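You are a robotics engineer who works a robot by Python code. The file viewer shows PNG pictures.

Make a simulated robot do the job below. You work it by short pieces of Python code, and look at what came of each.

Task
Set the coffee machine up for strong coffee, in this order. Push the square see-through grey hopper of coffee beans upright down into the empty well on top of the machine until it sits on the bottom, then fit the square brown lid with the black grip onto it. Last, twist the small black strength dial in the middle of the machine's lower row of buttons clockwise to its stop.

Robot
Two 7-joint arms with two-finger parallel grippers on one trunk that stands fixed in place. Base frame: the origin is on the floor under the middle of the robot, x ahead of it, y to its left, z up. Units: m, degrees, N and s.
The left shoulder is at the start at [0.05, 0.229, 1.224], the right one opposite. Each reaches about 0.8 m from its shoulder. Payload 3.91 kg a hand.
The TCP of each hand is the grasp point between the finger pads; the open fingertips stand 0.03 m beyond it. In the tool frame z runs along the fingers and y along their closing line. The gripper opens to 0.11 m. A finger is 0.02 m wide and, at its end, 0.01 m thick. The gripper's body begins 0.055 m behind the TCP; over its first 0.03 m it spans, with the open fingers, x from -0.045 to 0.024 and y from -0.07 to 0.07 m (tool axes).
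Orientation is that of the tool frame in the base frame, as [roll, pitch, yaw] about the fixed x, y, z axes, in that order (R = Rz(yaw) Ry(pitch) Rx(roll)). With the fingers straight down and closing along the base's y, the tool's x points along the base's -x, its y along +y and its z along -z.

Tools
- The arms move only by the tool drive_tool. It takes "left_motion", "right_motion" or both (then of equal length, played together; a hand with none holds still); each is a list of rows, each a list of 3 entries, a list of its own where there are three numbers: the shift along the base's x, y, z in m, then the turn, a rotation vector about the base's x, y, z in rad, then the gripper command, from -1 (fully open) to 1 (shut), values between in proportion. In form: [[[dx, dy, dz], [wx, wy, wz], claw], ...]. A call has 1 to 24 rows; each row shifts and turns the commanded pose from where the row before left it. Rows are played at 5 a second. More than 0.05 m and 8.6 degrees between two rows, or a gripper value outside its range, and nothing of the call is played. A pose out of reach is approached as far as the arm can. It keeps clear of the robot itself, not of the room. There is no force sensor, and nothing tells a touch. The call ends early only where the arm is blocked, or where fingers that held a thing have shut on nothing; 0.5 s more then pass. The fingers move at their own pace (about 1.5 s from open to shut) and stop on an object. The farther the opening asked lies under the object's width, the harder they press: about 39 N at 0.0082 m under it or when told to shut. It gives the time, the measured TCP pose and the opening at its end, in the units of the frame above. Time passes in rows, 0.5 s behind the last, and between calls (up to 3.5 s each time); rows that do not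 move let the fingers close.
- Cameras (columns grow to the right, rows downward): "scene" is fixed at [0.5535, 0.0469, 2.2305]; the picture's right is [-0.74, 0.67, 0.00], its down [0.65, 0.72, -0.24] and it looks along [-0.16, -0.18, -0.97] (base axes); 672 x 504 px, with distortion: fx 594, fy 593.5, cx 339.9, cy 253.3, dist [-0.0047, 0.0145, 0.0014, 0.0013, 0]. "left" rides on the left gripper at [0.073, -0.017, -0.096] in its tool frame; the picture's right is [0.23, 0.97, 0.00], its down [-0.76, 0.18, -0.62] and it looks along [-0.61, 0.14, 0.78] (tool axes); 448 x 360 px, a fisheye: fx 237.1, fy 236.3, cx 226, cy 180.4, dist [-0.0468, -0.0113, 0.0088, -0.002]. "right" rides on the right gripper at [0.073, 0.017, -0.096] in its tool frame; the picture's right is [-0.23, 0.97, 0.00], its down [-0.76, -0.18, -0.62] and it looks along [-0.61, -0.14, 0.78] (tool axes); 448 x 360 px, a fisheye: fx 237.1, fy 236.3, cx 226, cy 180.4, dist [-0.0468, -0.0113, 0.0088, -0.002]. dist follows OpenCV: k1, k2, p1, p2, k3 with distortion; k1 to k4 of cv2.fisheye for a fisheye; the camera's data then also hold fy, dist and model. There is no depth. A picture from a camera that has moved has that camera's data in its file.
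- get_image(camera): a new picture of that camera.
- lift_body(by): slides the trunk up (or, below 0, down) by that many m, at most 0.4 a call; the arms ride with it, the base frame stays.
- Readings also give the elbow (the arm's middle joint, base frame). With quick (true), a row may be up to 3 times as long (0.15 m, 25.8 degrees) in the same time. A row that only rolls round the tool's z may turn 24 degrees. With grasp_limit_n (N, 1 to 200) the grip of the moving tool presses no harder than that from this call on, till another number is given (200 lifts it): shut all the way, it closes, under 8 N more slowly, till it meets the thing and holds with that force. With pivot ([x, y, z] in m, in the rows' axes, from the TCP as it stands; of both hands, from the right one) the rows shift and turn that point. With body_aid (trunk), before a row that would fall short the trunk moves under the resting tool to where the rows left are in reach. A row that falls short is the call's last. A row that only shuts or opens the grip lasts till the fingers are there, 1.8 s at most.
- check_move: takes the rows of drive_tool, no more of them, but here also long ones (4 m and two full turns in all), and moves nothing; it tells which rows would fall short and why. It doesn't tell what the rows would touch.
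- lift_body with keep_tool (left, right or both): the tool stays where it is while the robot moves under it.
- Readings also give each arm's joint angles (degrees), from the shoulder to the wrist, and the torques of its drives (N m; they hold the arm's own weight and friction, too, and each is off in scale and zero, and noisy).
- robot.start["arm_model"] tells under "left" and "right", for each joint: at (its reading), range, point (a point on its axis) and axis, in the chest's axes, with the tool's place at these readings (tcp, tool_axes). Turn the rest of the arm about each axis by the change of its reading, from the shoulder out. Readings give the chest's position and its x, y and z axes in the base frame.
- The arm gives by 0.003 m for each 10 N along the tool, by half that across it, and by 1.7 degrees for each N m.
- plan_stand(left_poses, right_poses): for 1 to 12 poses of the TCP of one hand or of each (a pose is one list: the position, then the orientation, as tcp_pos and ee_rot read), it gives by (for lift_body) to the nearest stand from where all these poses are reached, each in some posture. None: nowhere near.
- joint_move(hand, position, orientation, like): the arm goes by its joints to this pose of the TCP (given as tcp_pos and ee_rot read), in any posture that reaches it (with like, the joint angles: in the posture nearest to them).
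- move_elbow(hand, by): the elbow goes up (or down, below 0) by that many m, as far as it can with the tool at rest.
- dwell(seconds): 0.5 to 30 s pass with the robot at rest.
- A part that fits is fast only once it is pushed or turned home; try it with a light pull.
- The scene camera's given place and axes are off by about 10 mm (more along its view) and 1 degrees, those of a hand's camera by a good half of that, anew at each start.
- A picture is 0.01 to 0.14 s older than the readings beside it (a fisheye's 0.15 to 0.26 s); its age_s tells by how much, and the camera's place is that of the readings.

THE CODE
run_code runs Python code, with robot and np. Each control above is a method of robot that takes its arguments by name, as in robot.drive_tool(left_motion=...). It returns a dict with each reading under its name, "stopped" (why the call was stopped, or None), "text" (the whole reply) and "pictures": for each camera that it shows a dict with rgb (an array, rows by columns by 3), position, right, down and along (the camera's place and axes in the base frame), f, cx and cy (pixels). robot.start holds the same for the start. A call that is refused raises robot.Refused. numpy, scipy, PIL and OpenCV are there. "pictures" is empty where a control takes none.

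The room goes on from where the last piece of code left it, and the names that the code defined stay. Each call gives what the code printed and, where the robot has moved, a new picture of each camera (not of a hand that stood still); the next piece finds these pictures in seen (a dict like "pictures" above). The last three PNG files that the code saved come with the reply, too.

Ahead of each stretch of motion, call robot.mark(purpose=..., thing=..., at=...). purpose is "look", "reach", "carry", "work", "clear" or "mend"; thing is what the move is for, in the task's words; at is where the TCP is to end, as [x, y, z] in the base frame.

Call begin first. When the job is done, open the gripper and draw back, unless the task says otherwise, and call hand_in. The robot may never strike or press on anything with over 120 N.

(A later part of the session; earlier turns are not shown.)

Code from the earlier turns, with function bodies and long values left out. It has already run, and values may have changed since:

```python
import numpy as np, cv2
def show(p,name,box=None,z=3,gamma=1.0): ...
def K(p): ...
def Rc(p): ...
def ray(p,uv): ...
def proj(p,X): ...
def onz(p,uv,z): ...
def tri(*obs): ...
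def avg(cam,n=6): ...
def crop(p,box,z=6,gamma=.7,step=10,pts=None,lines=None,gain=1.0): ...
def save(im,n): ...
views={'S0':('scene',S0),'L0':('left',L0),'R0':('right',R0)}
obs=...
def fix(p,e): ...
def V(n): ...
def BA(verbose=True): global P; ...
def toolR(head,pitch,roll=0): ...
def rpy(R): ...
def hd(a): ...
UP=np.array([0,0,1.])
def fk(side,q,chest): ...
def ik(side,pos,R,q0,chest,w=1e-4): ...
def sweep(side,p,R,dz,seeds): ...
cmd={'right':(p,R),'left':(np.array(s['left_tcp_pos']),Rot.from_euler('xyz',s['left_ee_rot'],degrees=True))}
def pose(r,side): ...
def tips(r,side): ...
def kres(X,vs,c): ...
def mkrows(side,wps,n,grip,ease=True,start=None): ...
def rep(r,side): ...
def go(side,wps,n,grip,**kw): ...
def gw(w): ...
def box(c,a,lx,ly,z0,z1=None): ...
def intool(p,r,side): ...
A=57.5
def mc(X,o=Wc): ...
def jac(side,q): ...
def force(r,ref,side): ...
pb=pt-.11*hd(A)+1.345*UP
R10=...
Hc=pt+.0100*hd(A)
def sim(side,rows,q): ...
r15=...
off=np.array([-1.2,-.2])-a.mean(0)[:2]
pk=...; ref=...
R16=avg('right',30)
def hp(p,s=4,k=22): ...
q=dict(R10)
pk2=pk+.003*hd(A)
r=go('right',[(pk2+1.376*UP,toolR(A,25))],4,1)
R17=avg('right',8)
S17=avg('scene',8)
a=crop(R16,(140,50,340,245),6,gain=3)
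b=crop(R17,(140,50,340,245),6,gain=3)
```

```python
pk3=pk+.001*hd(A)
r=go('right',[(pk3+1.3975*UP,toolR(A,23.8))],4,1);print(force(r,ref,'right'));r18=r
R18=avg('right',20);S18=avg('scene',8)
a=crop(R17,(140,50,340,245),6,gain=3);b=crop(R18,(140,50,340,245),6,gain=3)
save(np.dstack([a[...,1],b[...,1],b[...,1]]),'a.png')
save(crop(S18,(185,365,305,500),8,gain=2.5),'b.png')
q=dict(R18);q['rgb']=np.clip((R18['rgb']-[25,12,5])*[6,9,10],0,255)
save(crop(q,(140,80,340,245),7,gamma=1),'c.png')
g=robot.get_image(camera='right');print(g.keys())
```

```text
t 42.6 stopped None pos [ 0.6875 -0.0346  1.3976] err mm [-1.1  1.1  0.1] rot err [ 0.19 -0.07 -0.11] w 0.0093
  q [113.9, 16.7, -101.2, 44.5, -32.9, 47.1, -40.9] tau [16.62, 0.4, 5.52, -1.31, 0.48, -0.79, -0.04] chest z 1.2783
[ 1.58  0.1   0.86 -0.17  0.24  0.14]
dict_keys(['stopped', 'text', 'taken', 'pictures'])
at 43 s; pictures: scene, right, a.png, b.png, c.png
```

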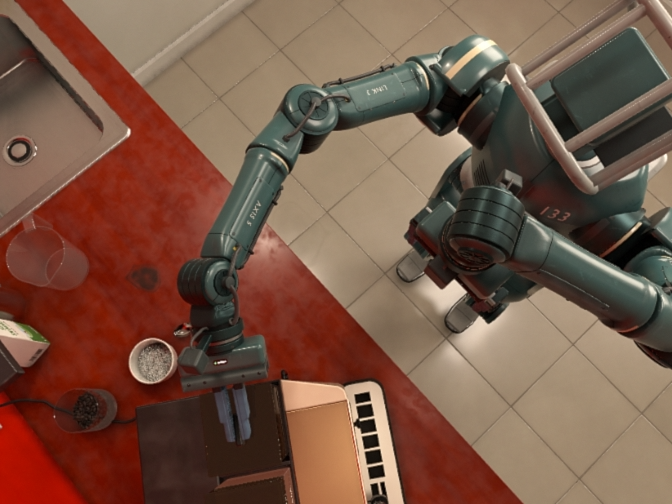

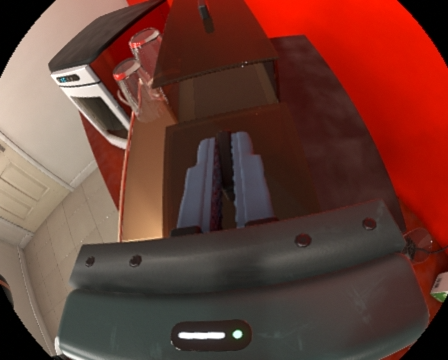

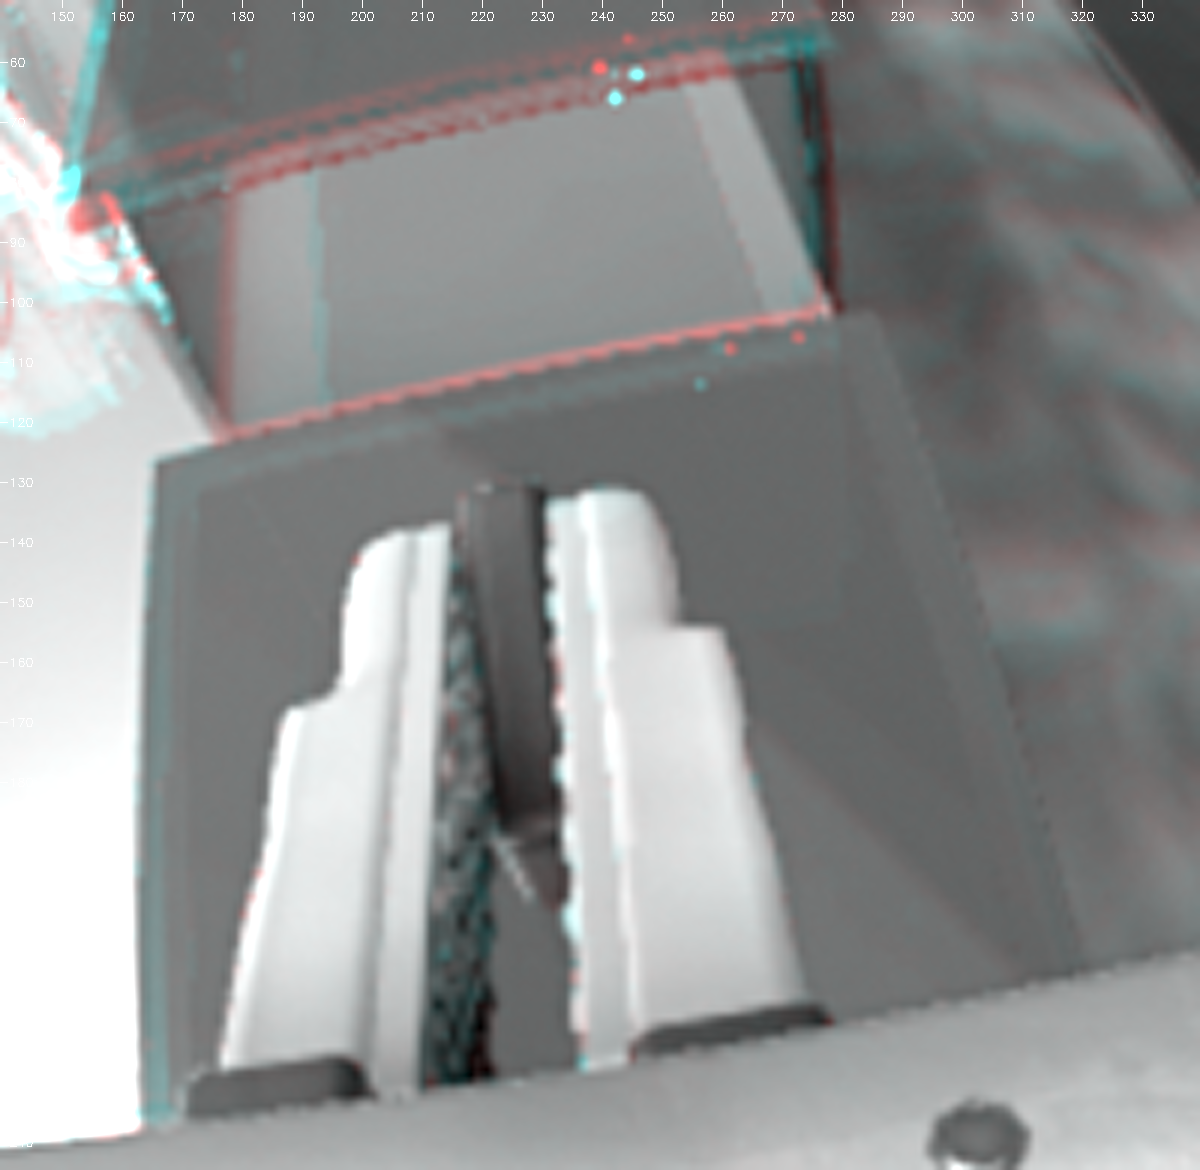

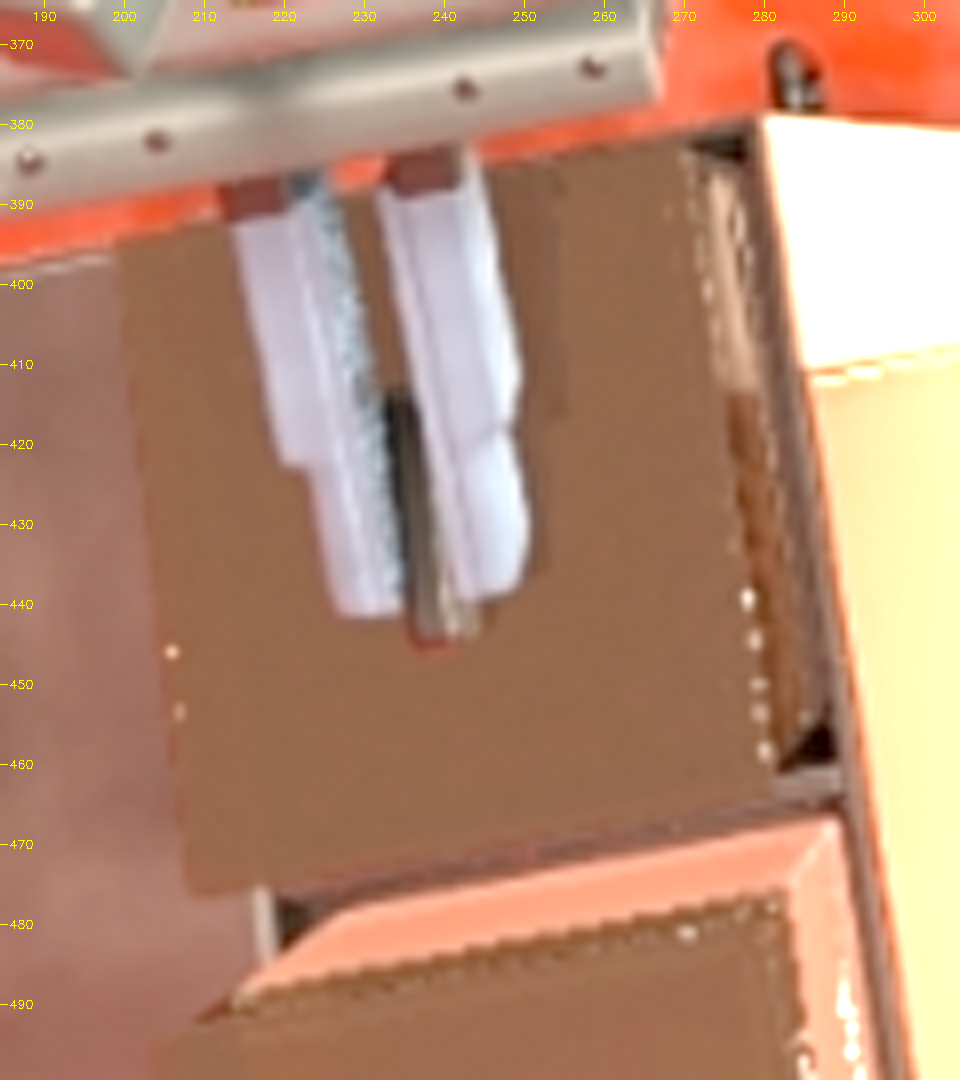

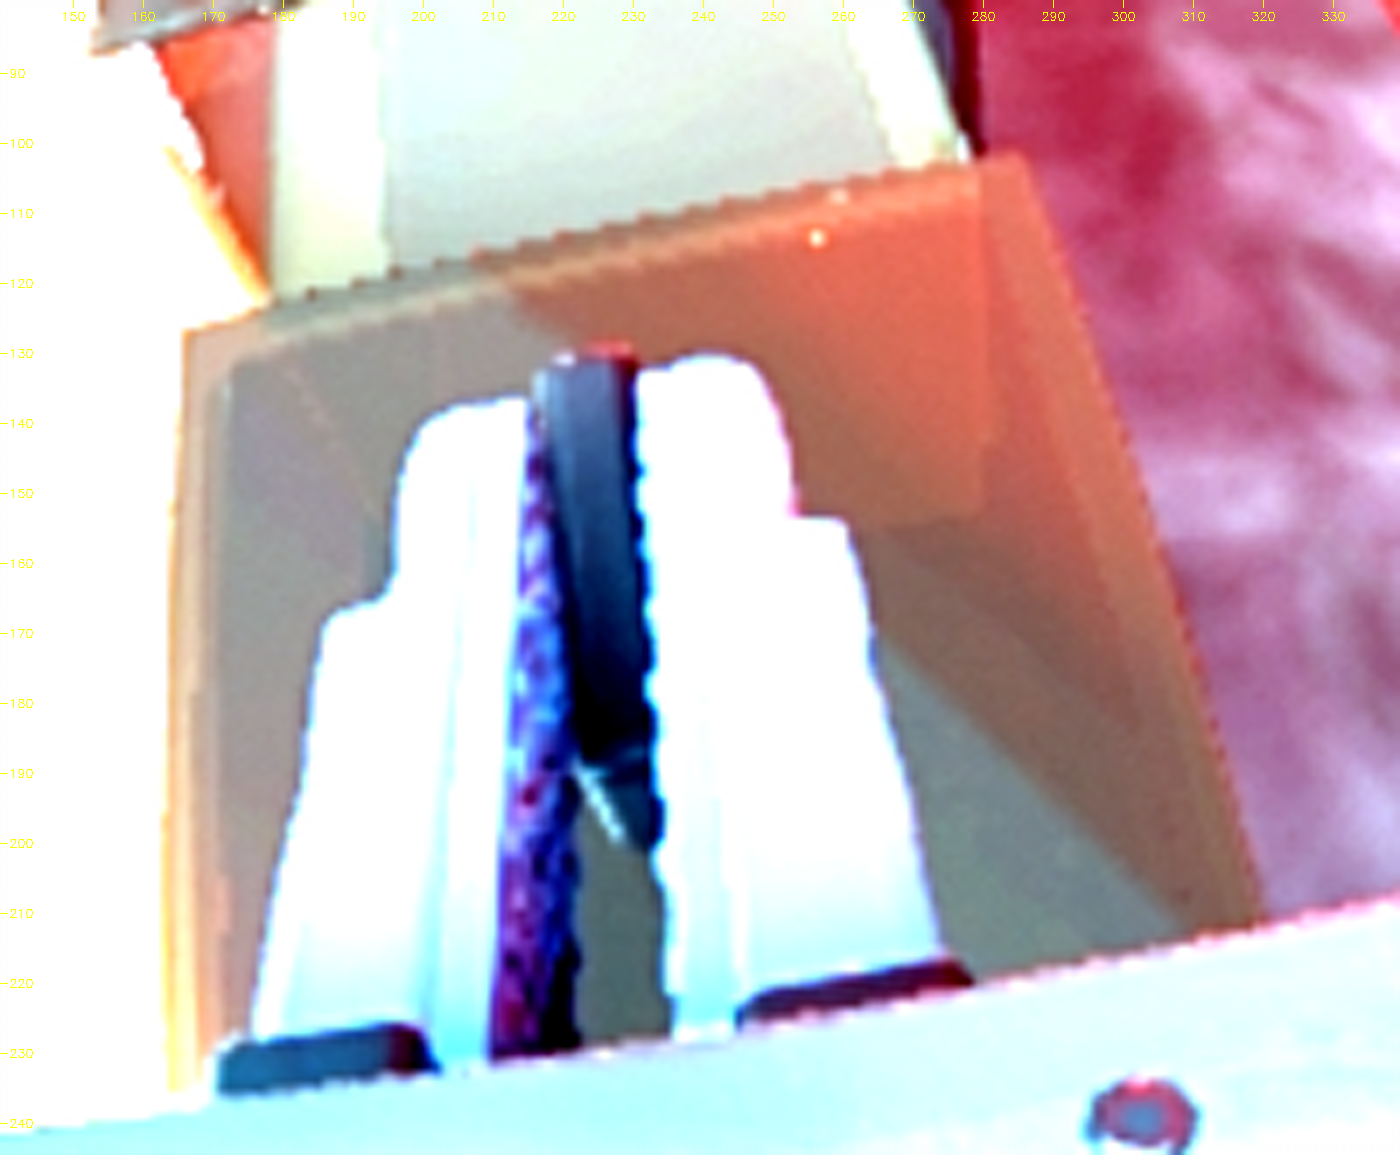

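```python
a=mc(onz(V('S15'),[(198.6,394.7),(270.6,382),(281.4,463.6),(207.5,476.7)],1.372),Hc);print(a.mean(0))
pk4=pk+.0018*hd(A)
r=go('right',[(pk4+1.391*UP,toolR(A,23.8))],3,1);print(force(r,ref,'right'))
S19a=avg('scene',8)
r=go('right',[(pk4+.0012*hd(20)+1.377*UP,toolR(A,24.3))],4,1);print(force(r,ref,'right'));r19=r
R19=avg('right',20);S19=avg('scene',8)
a=crop(R17,(140,50,340,245),6,gain=3);b=crop(R19,(140,50,340,245),6,gain=3)
save(np.dstack([a[...,1],b[...,1],b[...,1]]),'a.png')
save(np.hstack([crop(S19a,(185,365,305,500),6,gain=2.5),crop(S19,(185,365,305,500),6,gain=2.5)]),'b.png')
q=dict(R19);q['rgb']=np.clip((R19['rgb']-[25,12,5])*[6,9,10],0,255)
save(crop(q,(140,80,340,245),7,gamma=1),'c.png')
```

```text
[  -1.125    1.575 1372.   ]
t 43.4 stopped None pos [ 0.6889 -0.0344  1.3932] err mm [-0.2  0.7  2.2] rot err [-0.04 -0.26 -0.15] w 0.0093
  q [113.5, 17.0, -101.2, 44.9, -33.1, 46.6, -41.3] tau [13.97, -0.47, 3.92, -1.3, 0.26, -0.07, 0.05] chest z 1.2784
[-0.15 -0.08  4.24 -0.05 -0.11 -0.12]
t 44.3 stopped None pos [ 0.6887 -0.0344  1.3928] err mm [-1.5  0.2 15.8] rot err [ 0.23 -0.77 -0.29] w 0.0093
  q [113.3, 17.0, -101.1, 44.9, -33.3, 46.3, -41.4] tau [1.19, -0.86, -2.75, 2.84, -1.07, 2.58, -0.01] chest z 1.2787
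[ 4.46  1.51 25.47 -0.61  0.37 -0.02]
at 44 s; pictures: scene, right, a.png, b.png, c.png
```

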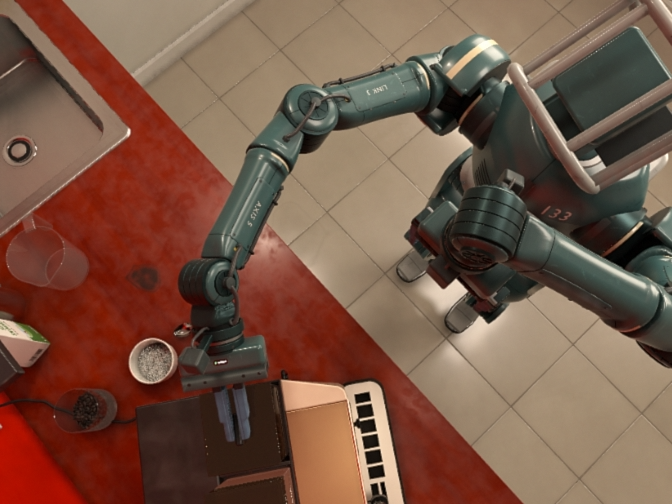

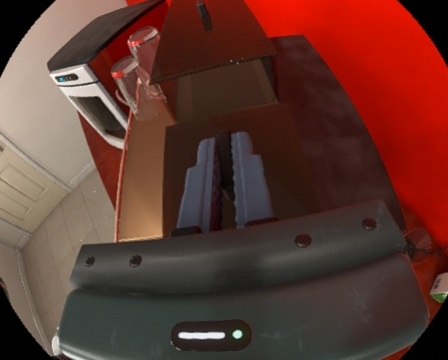

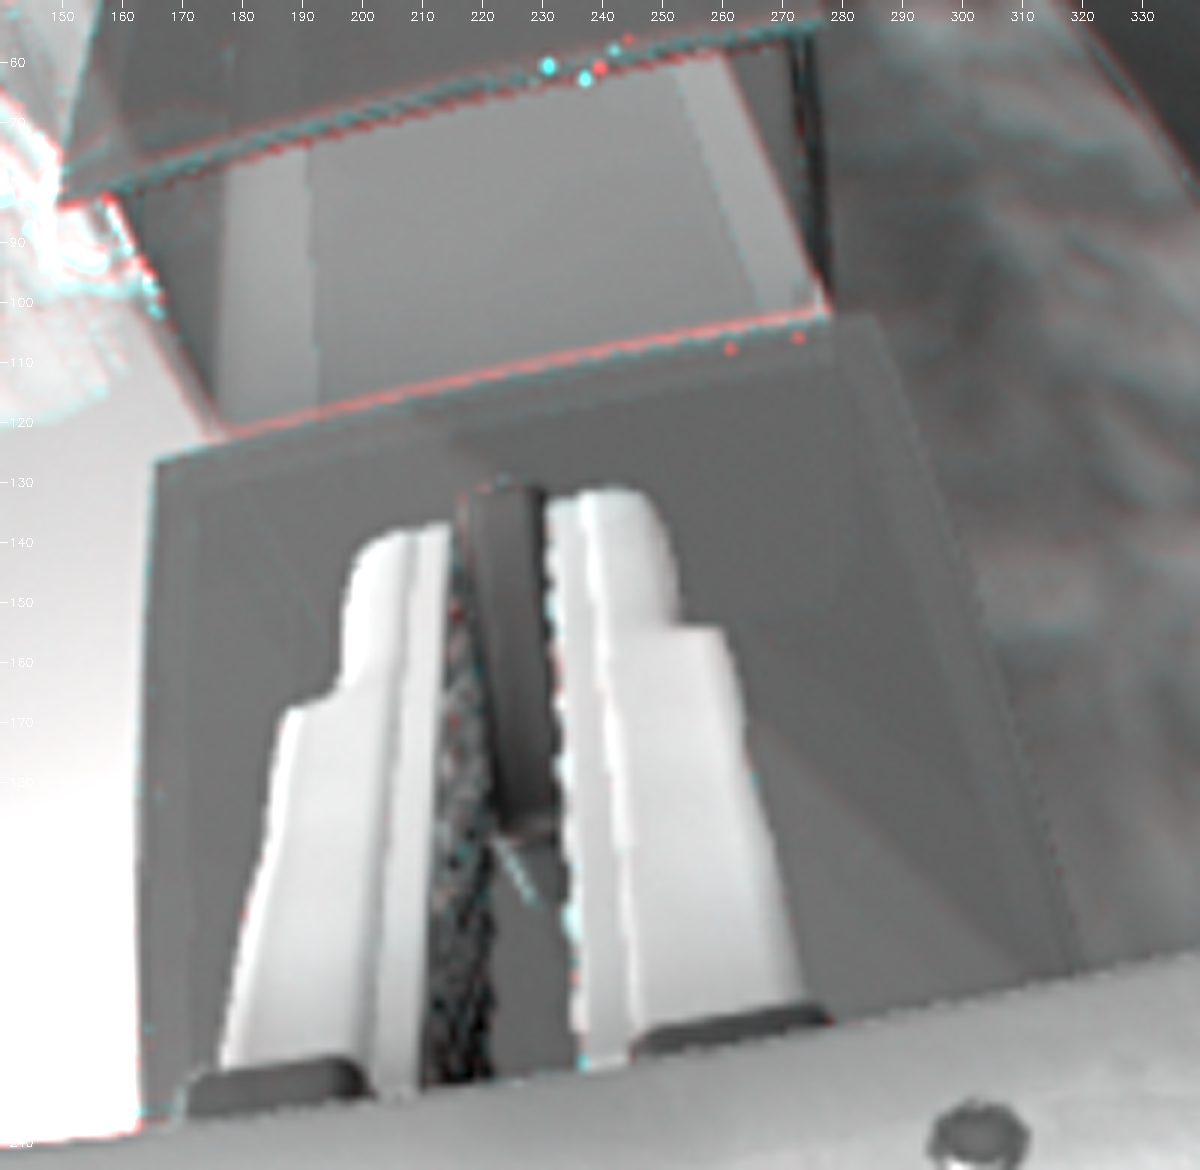

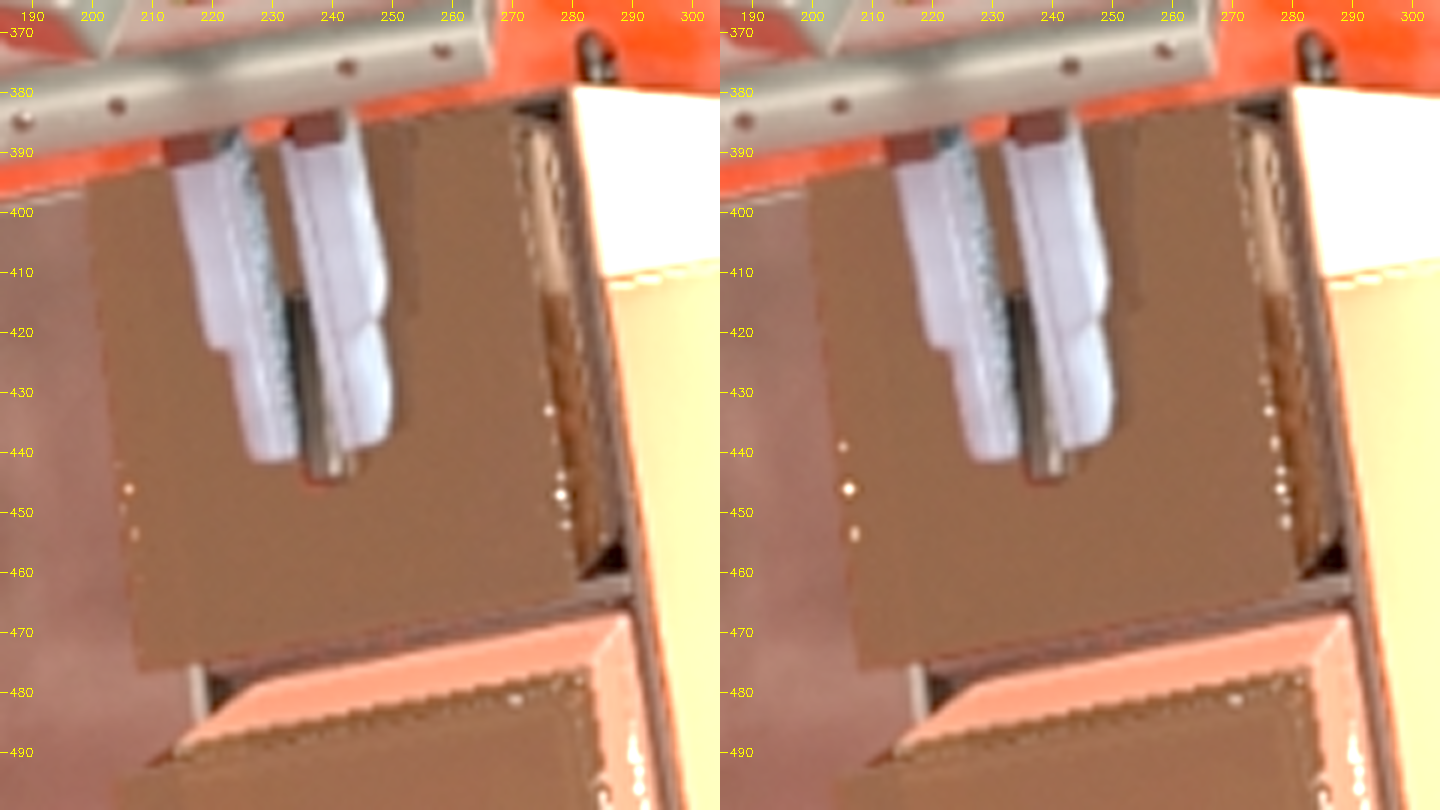

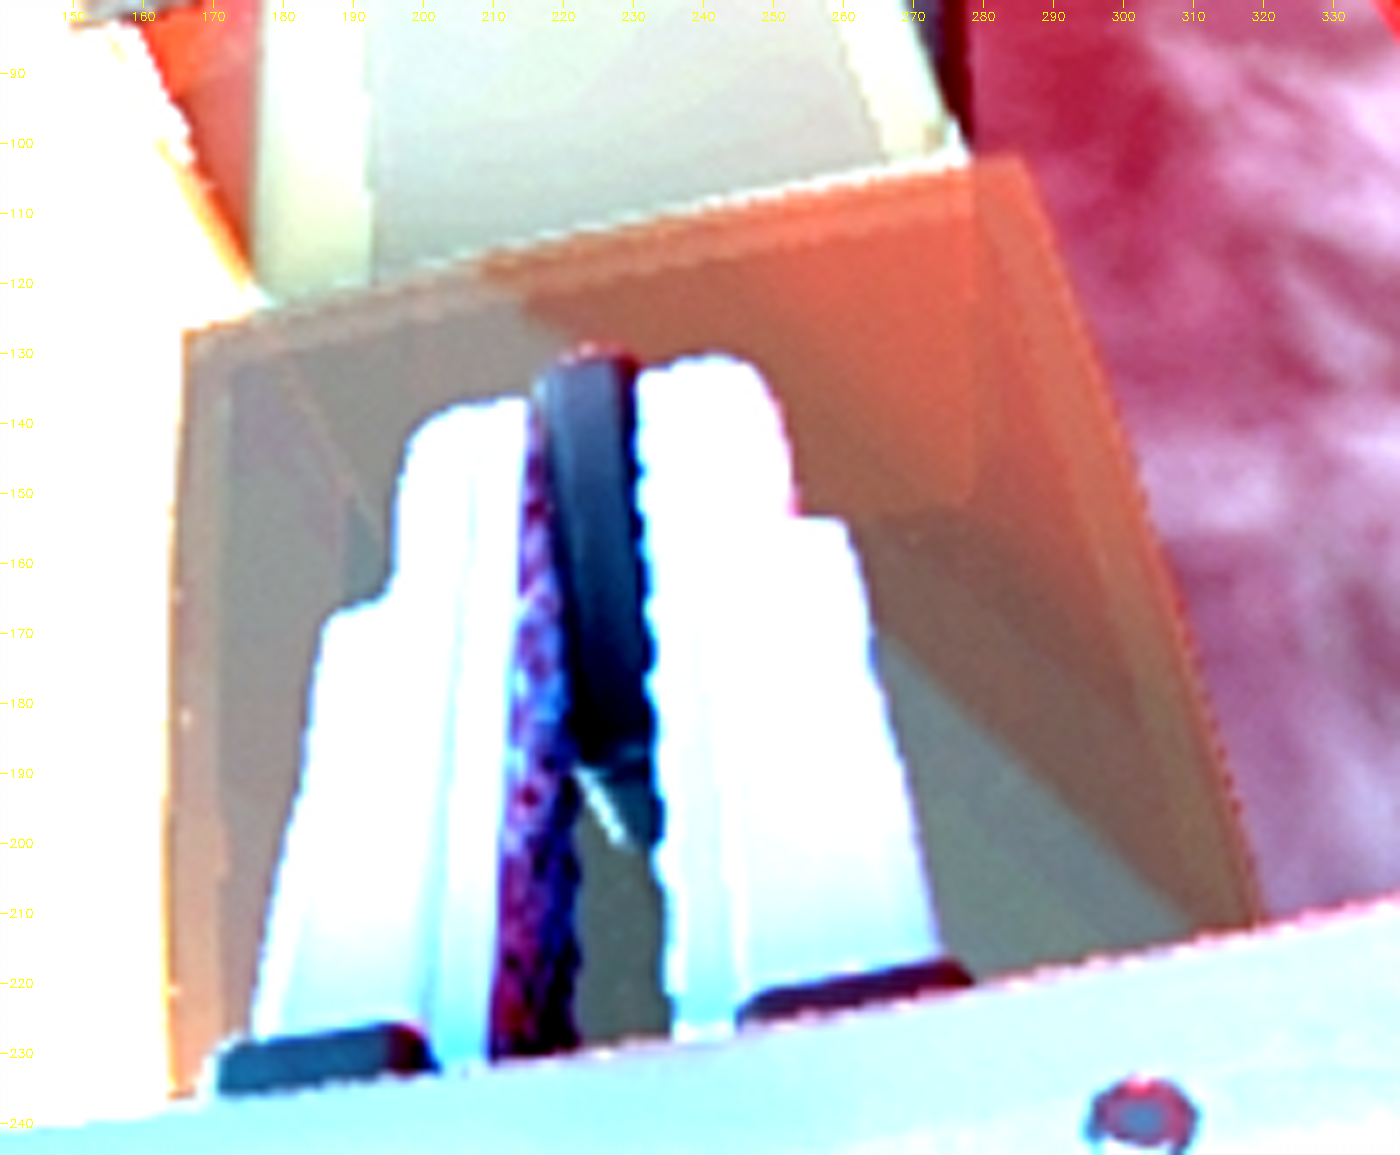

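```python
pe=pb-.03*hd(A)
robot.mark(purpose='clear',thing='brown lid with the black grip',at=pe.tolist())
w=(pk4+1.392*UP,toolR(A,23.6))
rows=mkrows('right',[w],2,1)+[[[0,0,0],[0,0,0],1],[[0,0,0],[0,0,0],gw(.035)]]
r=robot.drive_tool(right_motion=rows);cmd['right']=w;rep(r,'right')
R20=avg('right',8)
r=go('right',[(pk4-.02*hd(A)+1.400*UP,toolR(A,23.6),1.5),(pk4-.09*hd(A)+1.398*UP,toolR(A,21)),(pe,toolR(A,10))],10,np.linspace(gw(.04),-1,10));r21=r
R21=avg('right',20);S21=avg('scene',10);L21=avg('left',20);views['R21']=('right',R21);views['L21']=('left',L21);views['S21']=('scene',S21)
save(crop(R21,(145,0,305,120),9,gain=2.5),'a.png')
save(crop(S21,(185,365,385,500),7,gain=2),'b.png')
save(crop(L21,(205,135,275,205),14),'c.png')
```

```text
t 45.6 stopped None pos [ 0.6893 -0.0341  1.393 ] err mm [0.2 1.  1. ] rot err [ 0.17  0.27 -0.17] w 0.0351
  q [113.3, 17.0, -100.7, 44.8, -33.2, 46.7, -41.0] tau [16.38, -0.1, 5.23, -1.63, 0.45, -0.71, -0.01] chest z 1.279
t 48.0 stopped None pos [ 0.6148 -0.1468  1.3455] err mm [-1.8 -0.   0.5] rot err [-0.09  0.04 -0.3 ] w 0.11
  q [105.3, 50.0, -94.7, 83.7, -28.8, 29.5, -52.6] tau [12.95, -1.56, 7.61, -0.8, 0.45, -0.49, -0.03] chest z 1.2789
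at 48 s; pictures: scene, right, a.png, b.png, c.png
```

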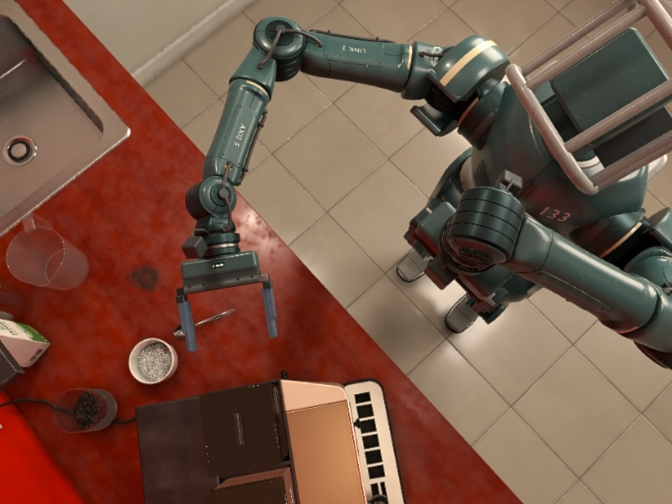

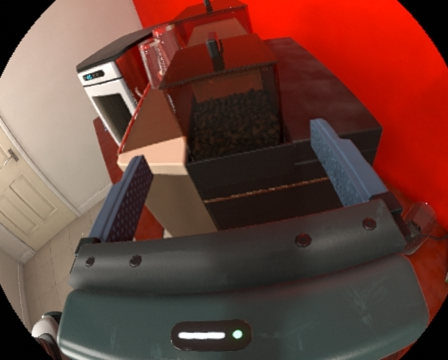

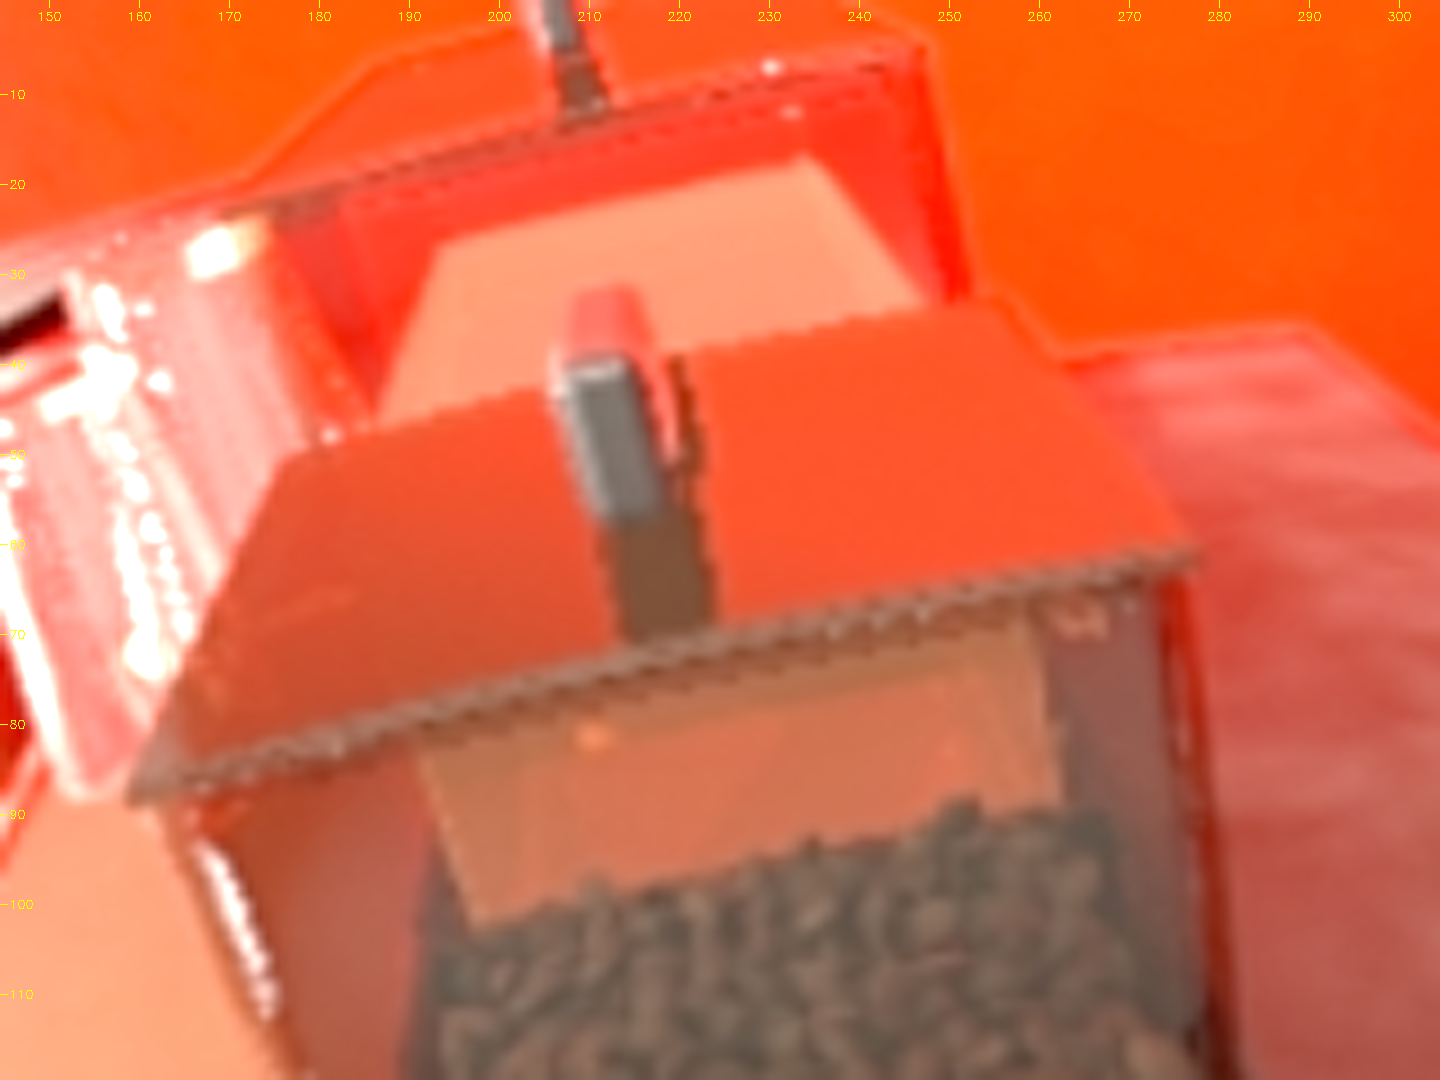

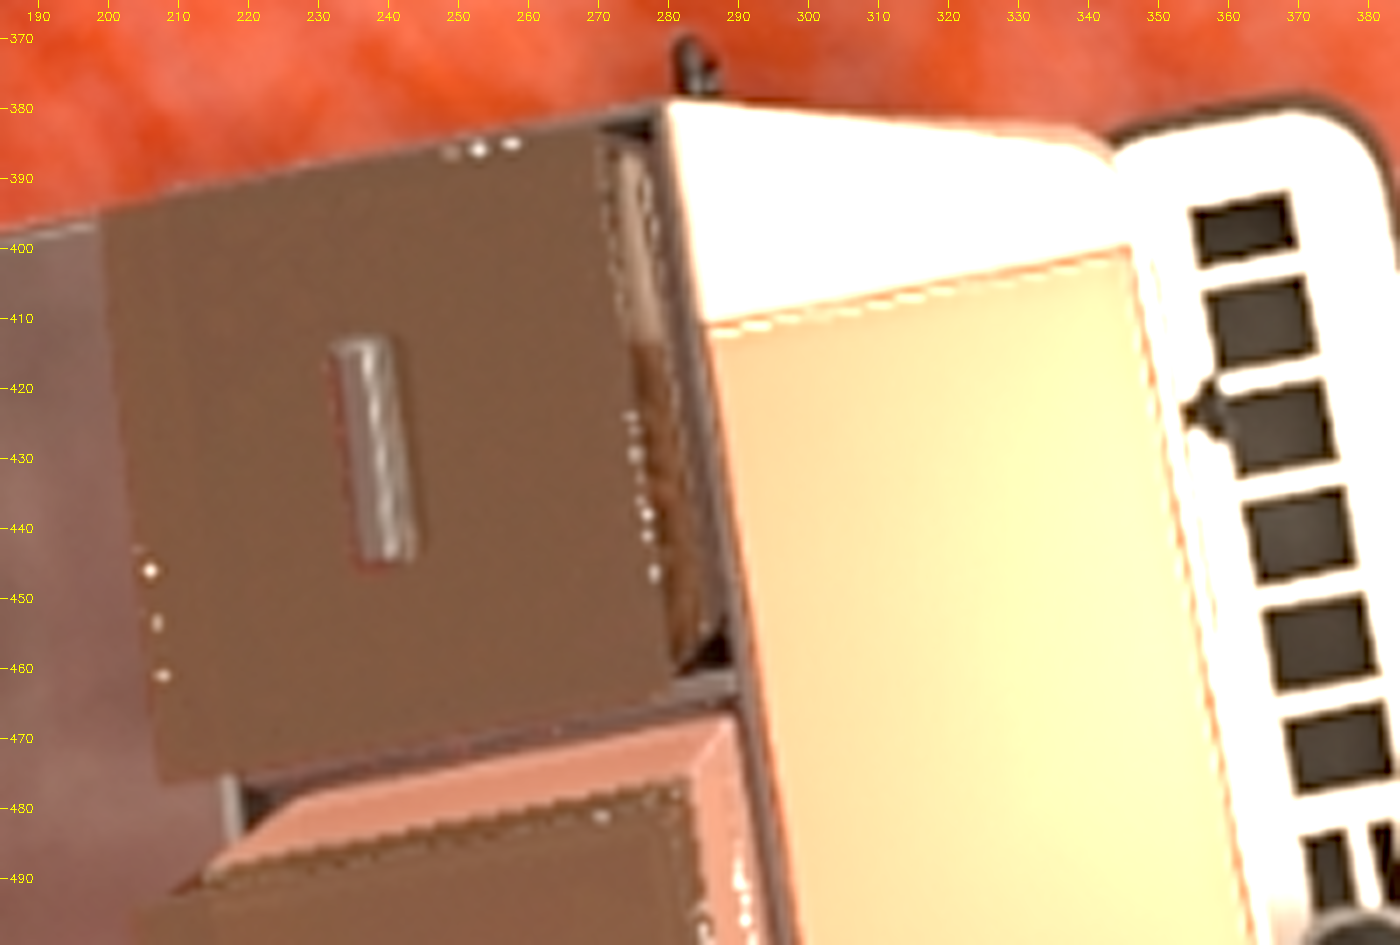

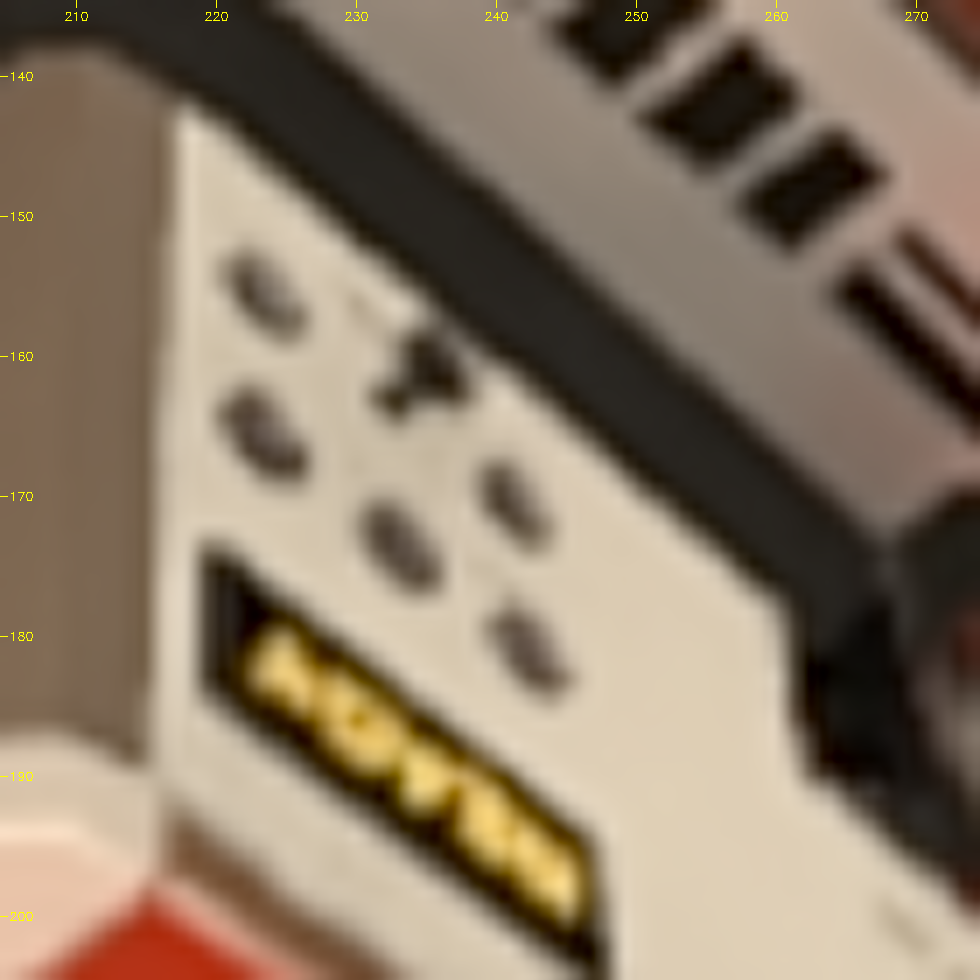

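```python
print('rim near edge in R21',proj(V('R21'),[Hc-.0565*hd(A)+y*hd(A+90)+1.3635*UP for y in(.04,0,-.04)]))
for n,a,b in[('nl',(158.3,87.3),(270.3,381.8)),('nr',(277.7,59.3),(198.8,394.7)),('fr',(256,32),(207.3,476.7)),('fl',(176,50.3),(281,463.5))]:
    X,e=tri((V('R21'),a),(V('S21'),b));print(n,mc(X,Hc),e)
obs['dial']['L21']=(235.3,161);obs['dial']['L0']=(236.2,174.8);obs['dial']['S0']=(358,423)
obs['disp_a']['L21']=(219,172.7);obs['panel_c']['L21']=(217.2,141.3);obs['plate']['L21']=(215.3,198)
obs['b_lr']={'L0':(223.3,169.6),'L21':(223.3,155.6),'R0':(385,155.3)}
obs['b_ll']={'L0':(242.5,185.2),'L21':(241.3,170.6),'R0':(397,163)}
obs['b_ur']={'L0':(223.3,182),'L21':(223.3,165.7),'R0':(393,165)}
obs['b_um']={'L0':(233.7,190),'L21':(233.2,173.7),'R0':(399,168.7)}
obs['b_ul']={'L0':(243.8,197.7),'L21':(242.3,181.3),'R0':(404.5,172)}
BA(False)
D=P['dial']*[1,1,0]
for k in['dial','disp_a','disp_c','panel_c','plate','b_lr','b_ll','b_ur','b_um','b_ul']: print(k,P[k],mc(P[k],D),{v:np.round(proj(V(v),P[k])-uv,1).tolist() for v,uv in obs[k].items()})
N=A-90
qn=np.array(r['left_joint angles']);chest=np.array(r['chest position'])
pd0=P['dial']-.085*hd(N)
for roll in (0,-90,-135,180,90):
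    for seed in([60,80,-60,120,0,-30,0],[100,60,-100,120,-60,40,0],[140,40,-110,120,-60,50,0],[10,50,-20,120,0,-20,0]):
        best=min([ik('left',pd0,toolR(N,0,roll),np.array(seed[:6]+[j],float),chest) for j in(-120,0,120)],key=lambda t:t[1]*1e4+t[2]*10+np.abs(t[0][:6]-seed[:6]).sum())
        print(roll,np.round(best[0]),'%.4f'%best[1],fk('left',best[0],chest)[2][3])
```

```text
rim near edge in R21 [[169.9063  86.5905]
 [216.6072  74.3844]
 [265.2797  65.1757]]
nl [[ -56.4   50.9 1365.8]] [array([-1.2,  0.7]), array([-0.7,  0.4])]
nr [[ -56.4  -50.4 1367.1]] [array([-0.5,  0.2]), array([-0.4,  0. ])]
fr [[  54.2  -51.4 1366.9]] [array([-0.2,  0.1]), array([-0.2,  0. ])]
fl [[  54.6   49.9 1366.2]] [array([-0.6,  0.3]), array([-0.6,  0.3])]
dial [0.572  0.0959 1.1299] [[   0.     0.  1129.9]] {'S0': [-0.7, -0.1], 'L0': [-0.1, 0.6], 'R0': [0.4, -0.5], 'L21': [0.4, -0.5]}
disp_a [0.5582 0.0558 1.2062] [[ -41.2   -9.9 1206.2]] {'L0': [-0.4, 0.4], 'R0': [-0.1, -0.0], 'L21': [0.5, -0.4]}
disp_c [0.6012 0.127  1.242 ] [[  41.9   -7.9 1242. ]] {'L0': [-0.0, 0.0], 'R0': [-0.0, -0.0]}
panel_c [0.5548 0.0475 1.0871] [[ -50.1  -11.5 1087.1]] {'L0': [0.0, -0.1], 'R0': [-0.0, 0.3], 'L21': [0.1, -0.2]}
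plate [0.5587 0.0505 1.2819] [[ -45.5  -13.2 1281.9]] {'S0': [0.2, -0.6], 'L0': [0.1, 0.2], 'R0': [0.1, 0.2], 'R4': [0.7, -0.1], 'L21': [0.4, -0.2]}
b_lr [0.5636 0.0655 1.1305] [[ -30.1   -9.2 1130.5]] {'L0': [-0.3, 0.2], 'L21': [0.4, -0.4], 'R0': [-0.1, 0.2]}
b_ll [0.5957 0.1163 1.1307] [[  30.    -9.  1130.7]] {'L0': [-0.2, 0.4], 'L21': [0.2, -0.3], 'R0': [-0.1, -0.1]}
b_ur [0.5637 0.0656 1.1713] [[ -30.    -9.2 1171.3]] {'L0': [-0.3, 0.2], 'L21': [0.4, -0.3], 'R0': [-0.1, 0.1]}
b_um [0.5799 0.0911 1.1708] [[   0.2   -9.2 1170.8]] {'L0': [-0.1, 0.3], 'L21': [0.2, -0.4], 'R0': [-0.1, 0.0]}
b_ul [0.5962 0.1168 1.1703] [[  30.6   -9.2 1170.3]] {'L0': [-0.2, 0.3], 'L21': [0.3, -0.4], 'R0': [-0.1, 0.1]}
0 [ 60.  63. -86. 123. -44. -32. -67.] 0.0000 [0.1884 0.4939 1.1989]
0 [  83.   61. -113.  123.  -49.  -40.  -54.] 0.0000 [0.2149 0.4892 1.2501]
0 [  78.   62. -108.  123.  -48.  -38.  -56.] 0.0000 [0.2095 0.4912 1.2397]
0 [  18.   48.  -35.  123.   -2.  -19. -129.] 0.0000 [0.1296 0.4524 1.0798]
-90 [ 37.  59. -60. 123. -33. -25.   3.] 0.0000 [0.1623 0.4855 1.1469]
-90 [  88.   60. -119.  123.  -50.  -42.   39.] 0.0000 [0.2212 0.4862 1.2619]
-90 [  83.   61. -114.  123.  -49.  -40.   36.] 0.0000 [0.2156 0.4889 1.2513]
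-90 [ 22.  52. -41. 123. -13. -20. -25.] 0.0000 [0.1386 0.4646 1.0986]
-135 [ 57.  62. -83. 123. -43. -31.  66.] 0.0000 [0.1852 0.4936 1.1925]
-135 [  80.   61. -110.  123.  -49.  -39.   80.] 0.0000 [0.212  0.4903 1.2444]
-135 [  95.   57. -127.  123.  -50.  -46.   88.] 0.0000 [0.2315 0.4796 1.2812]
-135 [ 15.  46. -32. 123.   4. -19.  -2.] 0.0000 [0.1251 0.4451 1.0701]
180 [ 46.  61. -71. 123. -39. -28. 103.] 0.0000 [0.1736 0.4908 1.1696]
180 [  73.   62. -102.  123.  -47.  -36.  120.] 0.0000 [0.2032 0.4929 1.2274]
180 [  88.   59. -119.  123.  -50.  -43.  129.] 0.0000 [0.2218 0.4859 1.263 ]
180 [ 10.  39. -23. 123.  22. -21.  19.] 0.0000 [0.1112 0.4167 1.0401]
90 [  54.   62.  -79.  123.  -42.  -30. -162.] 0.0000 [0.1818 0.4931 1.1858]
90 [  78.   62. -108.  123.  -48.  -38. -147.] 0.0000 [0.209  0.4914 1.2388]
90 [  92.   58. -125.  123.  -50.  -45. -139.] 0.0000 [0.2281 0.482  1.275 ]
90 [ 14.  44. -29. 123.  10. -20. 125.] 0.0000 [0.1206 0.437  1.0605]
at 48 s; pictures: none, as the robot has not moved
```

```python
Dc=np.array([.572,.0959,1.1303])
pd0=Dc-.075*hd(N)
for seed,roll in(([95,57,-127,120,-50,-46,130],180),([73,62,-102,123,-47,-36,120],180)):
    qd,e,a=ik('left',pd0,toolR(N,0,roll),np.array(seed,float),chest);print(np.round(qd),e)
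    for t in np.linspace(0,1,11):
        pp,rr,pts=fk('left',qn+(qd-qn)*t,chest)
        tp=pp+rr.apply([[0,.065,.03],[0,-.065,.03],[.09,-.02,-.096]])
        print(round(t,1),pp,rr.as_matrix()[:,2],'elbow',pts[3],'wrist',pts[5],'clear to panel',np.round((Dc-tp)@hd(N)+.01,3))
```

```text
[  94.   56. -126.  121.  -49.  -45.  133.] 3.458130571663378e-08
0.0 [0.3514 0.0153 1.4907] [ 0.0003  0.0006 -1.    ] elbow [0.2197 0.2449 1.5381] wrist [0.3513 0.0152 1.6807] clear to panel [0.188 0.118 0.218]
0.1 [0.4022 0.0034 1.4484] [ 0.037  -0.1929 -0.9805] elbow [0.2422 0.2713 1.5186] wrist [0.3952 0.04   1.6347] clear to panel [0.155 0.044 0.145]
0.2 [ 0.4474 -0.0049  1.4058] [ 0.0833 -0.3701 -0.9252] elbow [0.261  0.2975 1.4955] wrist [0.4316 0.0654 1.5816] clear to panel [ 0.115 -0.01   0.074]
0.3 [ 0.4854 -0.0087  1.3632] [ 0.1404 -0.5246 -0.8397] elbow [0.2754 0.3232 1.4695] wrist [0.4589 0.091  1.5227] clear to panel [ 0.07  -0.04   0.017]
0.4 [ 0.5154 -0.0072  1.3213] [ 0.2094 -0.6505 -0.7301] elbow [0.2852 0.3483 1.4415] wrist [0.4757 0.1164 1.46  ] clear to panel [ 0.024 -0.05  -0.015]
0.5 [0.5365 0.     1.281 ] [ 0.2913 -0.7426 -0.6031] elbow [0.2898 0.3725 1.4123] wrist [0.4812 0.1412 1.3955] clear to panel [-0.017 -0.045 -0.02 ]
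0.6 [0.5485 0.0135 1.2433] [ 0.3865 -0.7957 -0.4663] elbow [0.2893 0.3956 1.3829] wrist [0.4751 0.1648 1.3318] clear to panel [-0.044 -0.03   0.002]
0.7 [0.5515 0.0338 1.2089] [ 0.4941 -0.805  -0.3283] elbow [0.2837 0.4176 1.3541] wrist [0.4576 0.1868 1.2711] clear to panel [-0.051 -0.012  0.042]
0.8 [0.5457 0.061  1.1784] [ 0.611  -0.7664 -0.1984] elbow [0.2731 0.4381 1.3268] wrist [0.4296 0.2066 1.2159] clear to panel [-0.035  0.007  0.092]
0.9 [0.5315 0.0952 1.1521] [ 0.7308 -0.6772 -0.0862] elbow [0.2578 0.4571 1.3019] wrist [0.3926 0.2239 1.1684] clear to panel [0.002 0.027 0.14 ]
1.0 [0.5087 0.1362 1.1303] [ 0.8434 -0.5373 -0.    ] elbow [0.2385 0.4744 1.2802] wrist [0.3485 0.2382 1.1302] clear to panel [0.055 0.055 0.181]
[  73.   60. -101.  121.  -46.  -36.  120.] 6.380556566214595e-08
0.0 [0.3514 0.0153 1.4907] [ 0.0003  0.0006 -1.    ] elbow [0.2197 0.2449 1.5381] wrist [0.3513 0.0152 1.6807] clear to panel [0.188 0.118 0.218]
0.1 [0.3983 0.0015 1.4459] [-0.0074 -0.2147 -0.9767] elbow [0.2498 0.2738 1.5118] wrist [0.3997 0.0423 1.6315] clear to panel [0.156 0.049 0.149]
0.2 [ 0.4376 -0.0103  1.4023] [-0.0031 -0.4173 -0.9088] elbow [0.274  0.3023 1.4802] wrist [0.4382 0.069  1.5749] clear to panel [ 0.122 -0.003  0.082]
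0.3 [ 0.4699 -0.0182  1.3606] [ 0.0225 -0.5955 -0.8031] elbow [0.2913 0.3302 1.4448] wrist [0.4657 0.095  1.5131] clear to panel [ 0.084 -0.034  0.026]
0.4 [ 0.4957 -0.0203  1.3212] [ 0.0761 -0.7387 -0.6698] elbow [0.3011 0.3572 1.4072] wrist [0.4813 0.1201 1.4485] clear to panel [ 0.042 -0.046 -0.009]
0.5 [ 0.5153 -0.0152  1.2843] [ 0.1607 -0.8379 -0.5217] elbow [0.303  0.3831 1.3691] wrist [0.4849 0.1441 1.3833] clear to panel [ 0.003 -0.042 -0.019]
0.6 [ 0.5288 -0.0019  1.2495] [ 0.2747 -0.8863 -0.3727] elbow [0.2972 0.4075 1.3321] wrist [0.4766 0.1666 1.3202] clear to panel [-0.027 -0.027 -0.002]
0.7 [0.5357 0.0202 1.2167] [ 0.4122 -0.8799 -0.2366] elbow [0.2842 0.4305 1.298 ] wrist [0.4574 0.1874 1.2615] clear to panel [-0.04  -0.009  0.037]
0.8 [0.5353 0.0511 1.1856] [ 0.5624 -0.8174 -0.1246] elbow [0.2647 0.4516 1.2682] wrist [0.4284 0.2064 1.2091] clear to panel [-0.03   0.009  0.087]
0.9 [0.5267 0.0902 1.1566] [ 0.7114 -0.7013 -0.0448] elbow [0.2399 0.4708 1.244 ] wrist [0.3915 0.2234 1.1649] clear to panel [0.003 0.029 0.137]
1.0 [0.5087 0.1362 1.1303] [ 0.8434 -0.5373  0.    ] elbow [0.2112 0.4878 1.2264] wrist [0.3485 0.2382 1.1302] clear to panel [0.055 0.055 0.181]
at 48 s; pictures: none, as the robot has not moved
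```

```python
pl0=np.array([.3514,.0172,1.490]);cmd['left']=(pl0,toolR(N,90,147.5));print(pose(r,'left')[0],np.degrees((pose(r,'left')[1]*cmd['left'][1].inv()).magnitude()))
def lpath(roll,pe_,ctrl,k=12):
    out=[]
    for t in np.linspace(0,1,k+1)[1:]:
        out.append(((1-t)**2*pl0+2*t*(1-t)*ctrl+t*t*pe_,toolR(N,90*(1-t),147.5+(roll-147.5)*t)))
    return out
ctrl=np.array([.44,.12,1.22])
for roll in (0,-45,-90):
    w=lpath(roll,pd0,ctrl);rows=mkrows('left',w,18,0)
    tw=[[(.055*hd(N)).tolist(),[0,0,0],0]]+[[[0,0,0],(np.radians(60)*hd(N)).tolist(),0]]*5
    print(roll,'total deg',sum(np.degrees(np.linalg.norm(x[1])) for x in rows),robot.check_move(left_motion=rows+tw)['text'])
    Q=sim('left',rows+tw,qn);print(np.round(Q[[2,5,8,11,14,17,18,19,20,21,22,23]]))
```

```text
[0.3532 0.0165 1.4907] 0.10000000000000296
0 total deg 172.57459121660116 left hand would fall short: row 23, 24 (row 23: joint 5, 7 at its end (1 is at the shoulder); short by 0.002 m and 40.0 degrees; another posture of the arm reaches the last pose; with body_aid the robot looks for a place from which the rows are in reach)
[[ 148.   17. -101.   79.  -41.  100. -103.]
 [ 150.   33. -114.  109.  -55.   67.  -69.]
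 [ 151.   41. -132.  128.  -89.   36.  -19.]
 [ 122.   57. -124.  134. -151.   37.   40.]
 [  80.   63. -101.  127. -202.   34.   89.]
 [  64.   61.  -91.  121. -224.   33.  114.]
 [  67.   52.  -90.  111. -220.   32.  113.]
 [  82.   50. -109.  112. -224.   38.   65.]
 [  95.   45. -126.  112. -225.   45.   16.]
 [ 107.   37. -142.  112. -225.   54.  -32.]
 [ 115.   24. -157.  112. -221.   65.  -79.]
 [ 120.    8. -171.  112. -215.   76. -124.]]
-45 total deg 212.20204610302315 left hand would fall short: row 24 (row 24: joint 5, 7 at its end (1 is at the shoulder); short by 0.002 m and 54.0 degrees; another posture of the arm reaches the last pose; with body_aid the robot looks for a place from which the rows are in reach)
[[ 148.   17. -102.   79.  -40.   99. -100.]
 [ 152.   32. -117.  109.  -53.   65.  -57.]
 [ 157.   36. -140.  128.  -86.   29.    3.]
 [ 124.   56. -127.  134. -152.   36.   74.]
 [  79.   63. -100.  127. -201.   34.  129.]
 [  62.   61.  -88.  121. -223.   32.  158.]
 [  65.   52.  -88.  111. -219.   31.  156.]
 [  80.   50. -107.  112. -224.   37.  109.]
 [  94.   46. -124.  112. -225.   45.   60.]
 [ 105.   38. -140.  112. -225.   53.   11.]
 [ 115.   26. -155.  112. -222.   64.  -36.]
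 [ 120.   10. -169.  112. -216.   75.  -81.]]
-90 total deg 253.60110826329702 left hand would fall short: row 24 (row 24: joint 5, 7 at its end (1 is at the shoulder); short by 0.003 m and 9.0 degrees; another posture of the arm reaches the last pose; with body_aid the robot looks for a place from which the rows are in reach)
[[ 149.   17. -103.   79.  -39.   99.  -97.]
 [ 155.   31. -120.  109.  -50.   63.  -46.]
 [ 164.   29. -148.  128.  -79.   20.   22.]
 [ 125.   56. -128.  134. -152.   36.  106.]
 [  77.   63.  -98.  127. -201.   34.  169.]
 [  59.   61.  -85.  121. -222.   31.  201.]
 [  63.   51.  -85.  111. -218.   30.  199.]
 [  78.   51. -104.  111. -223.   36.  152.]
 [  92.   47. -121.  112. -225.   43.  103.]
 [ 104.   40. -138.  112. -225.   52.   55.]
 [ 113.   28. -153.  112. -223.   62.    7.]
 [ 119.   12. -167.  112. -217.   73.  -39.]]
at 48 s; pictures: scene
```

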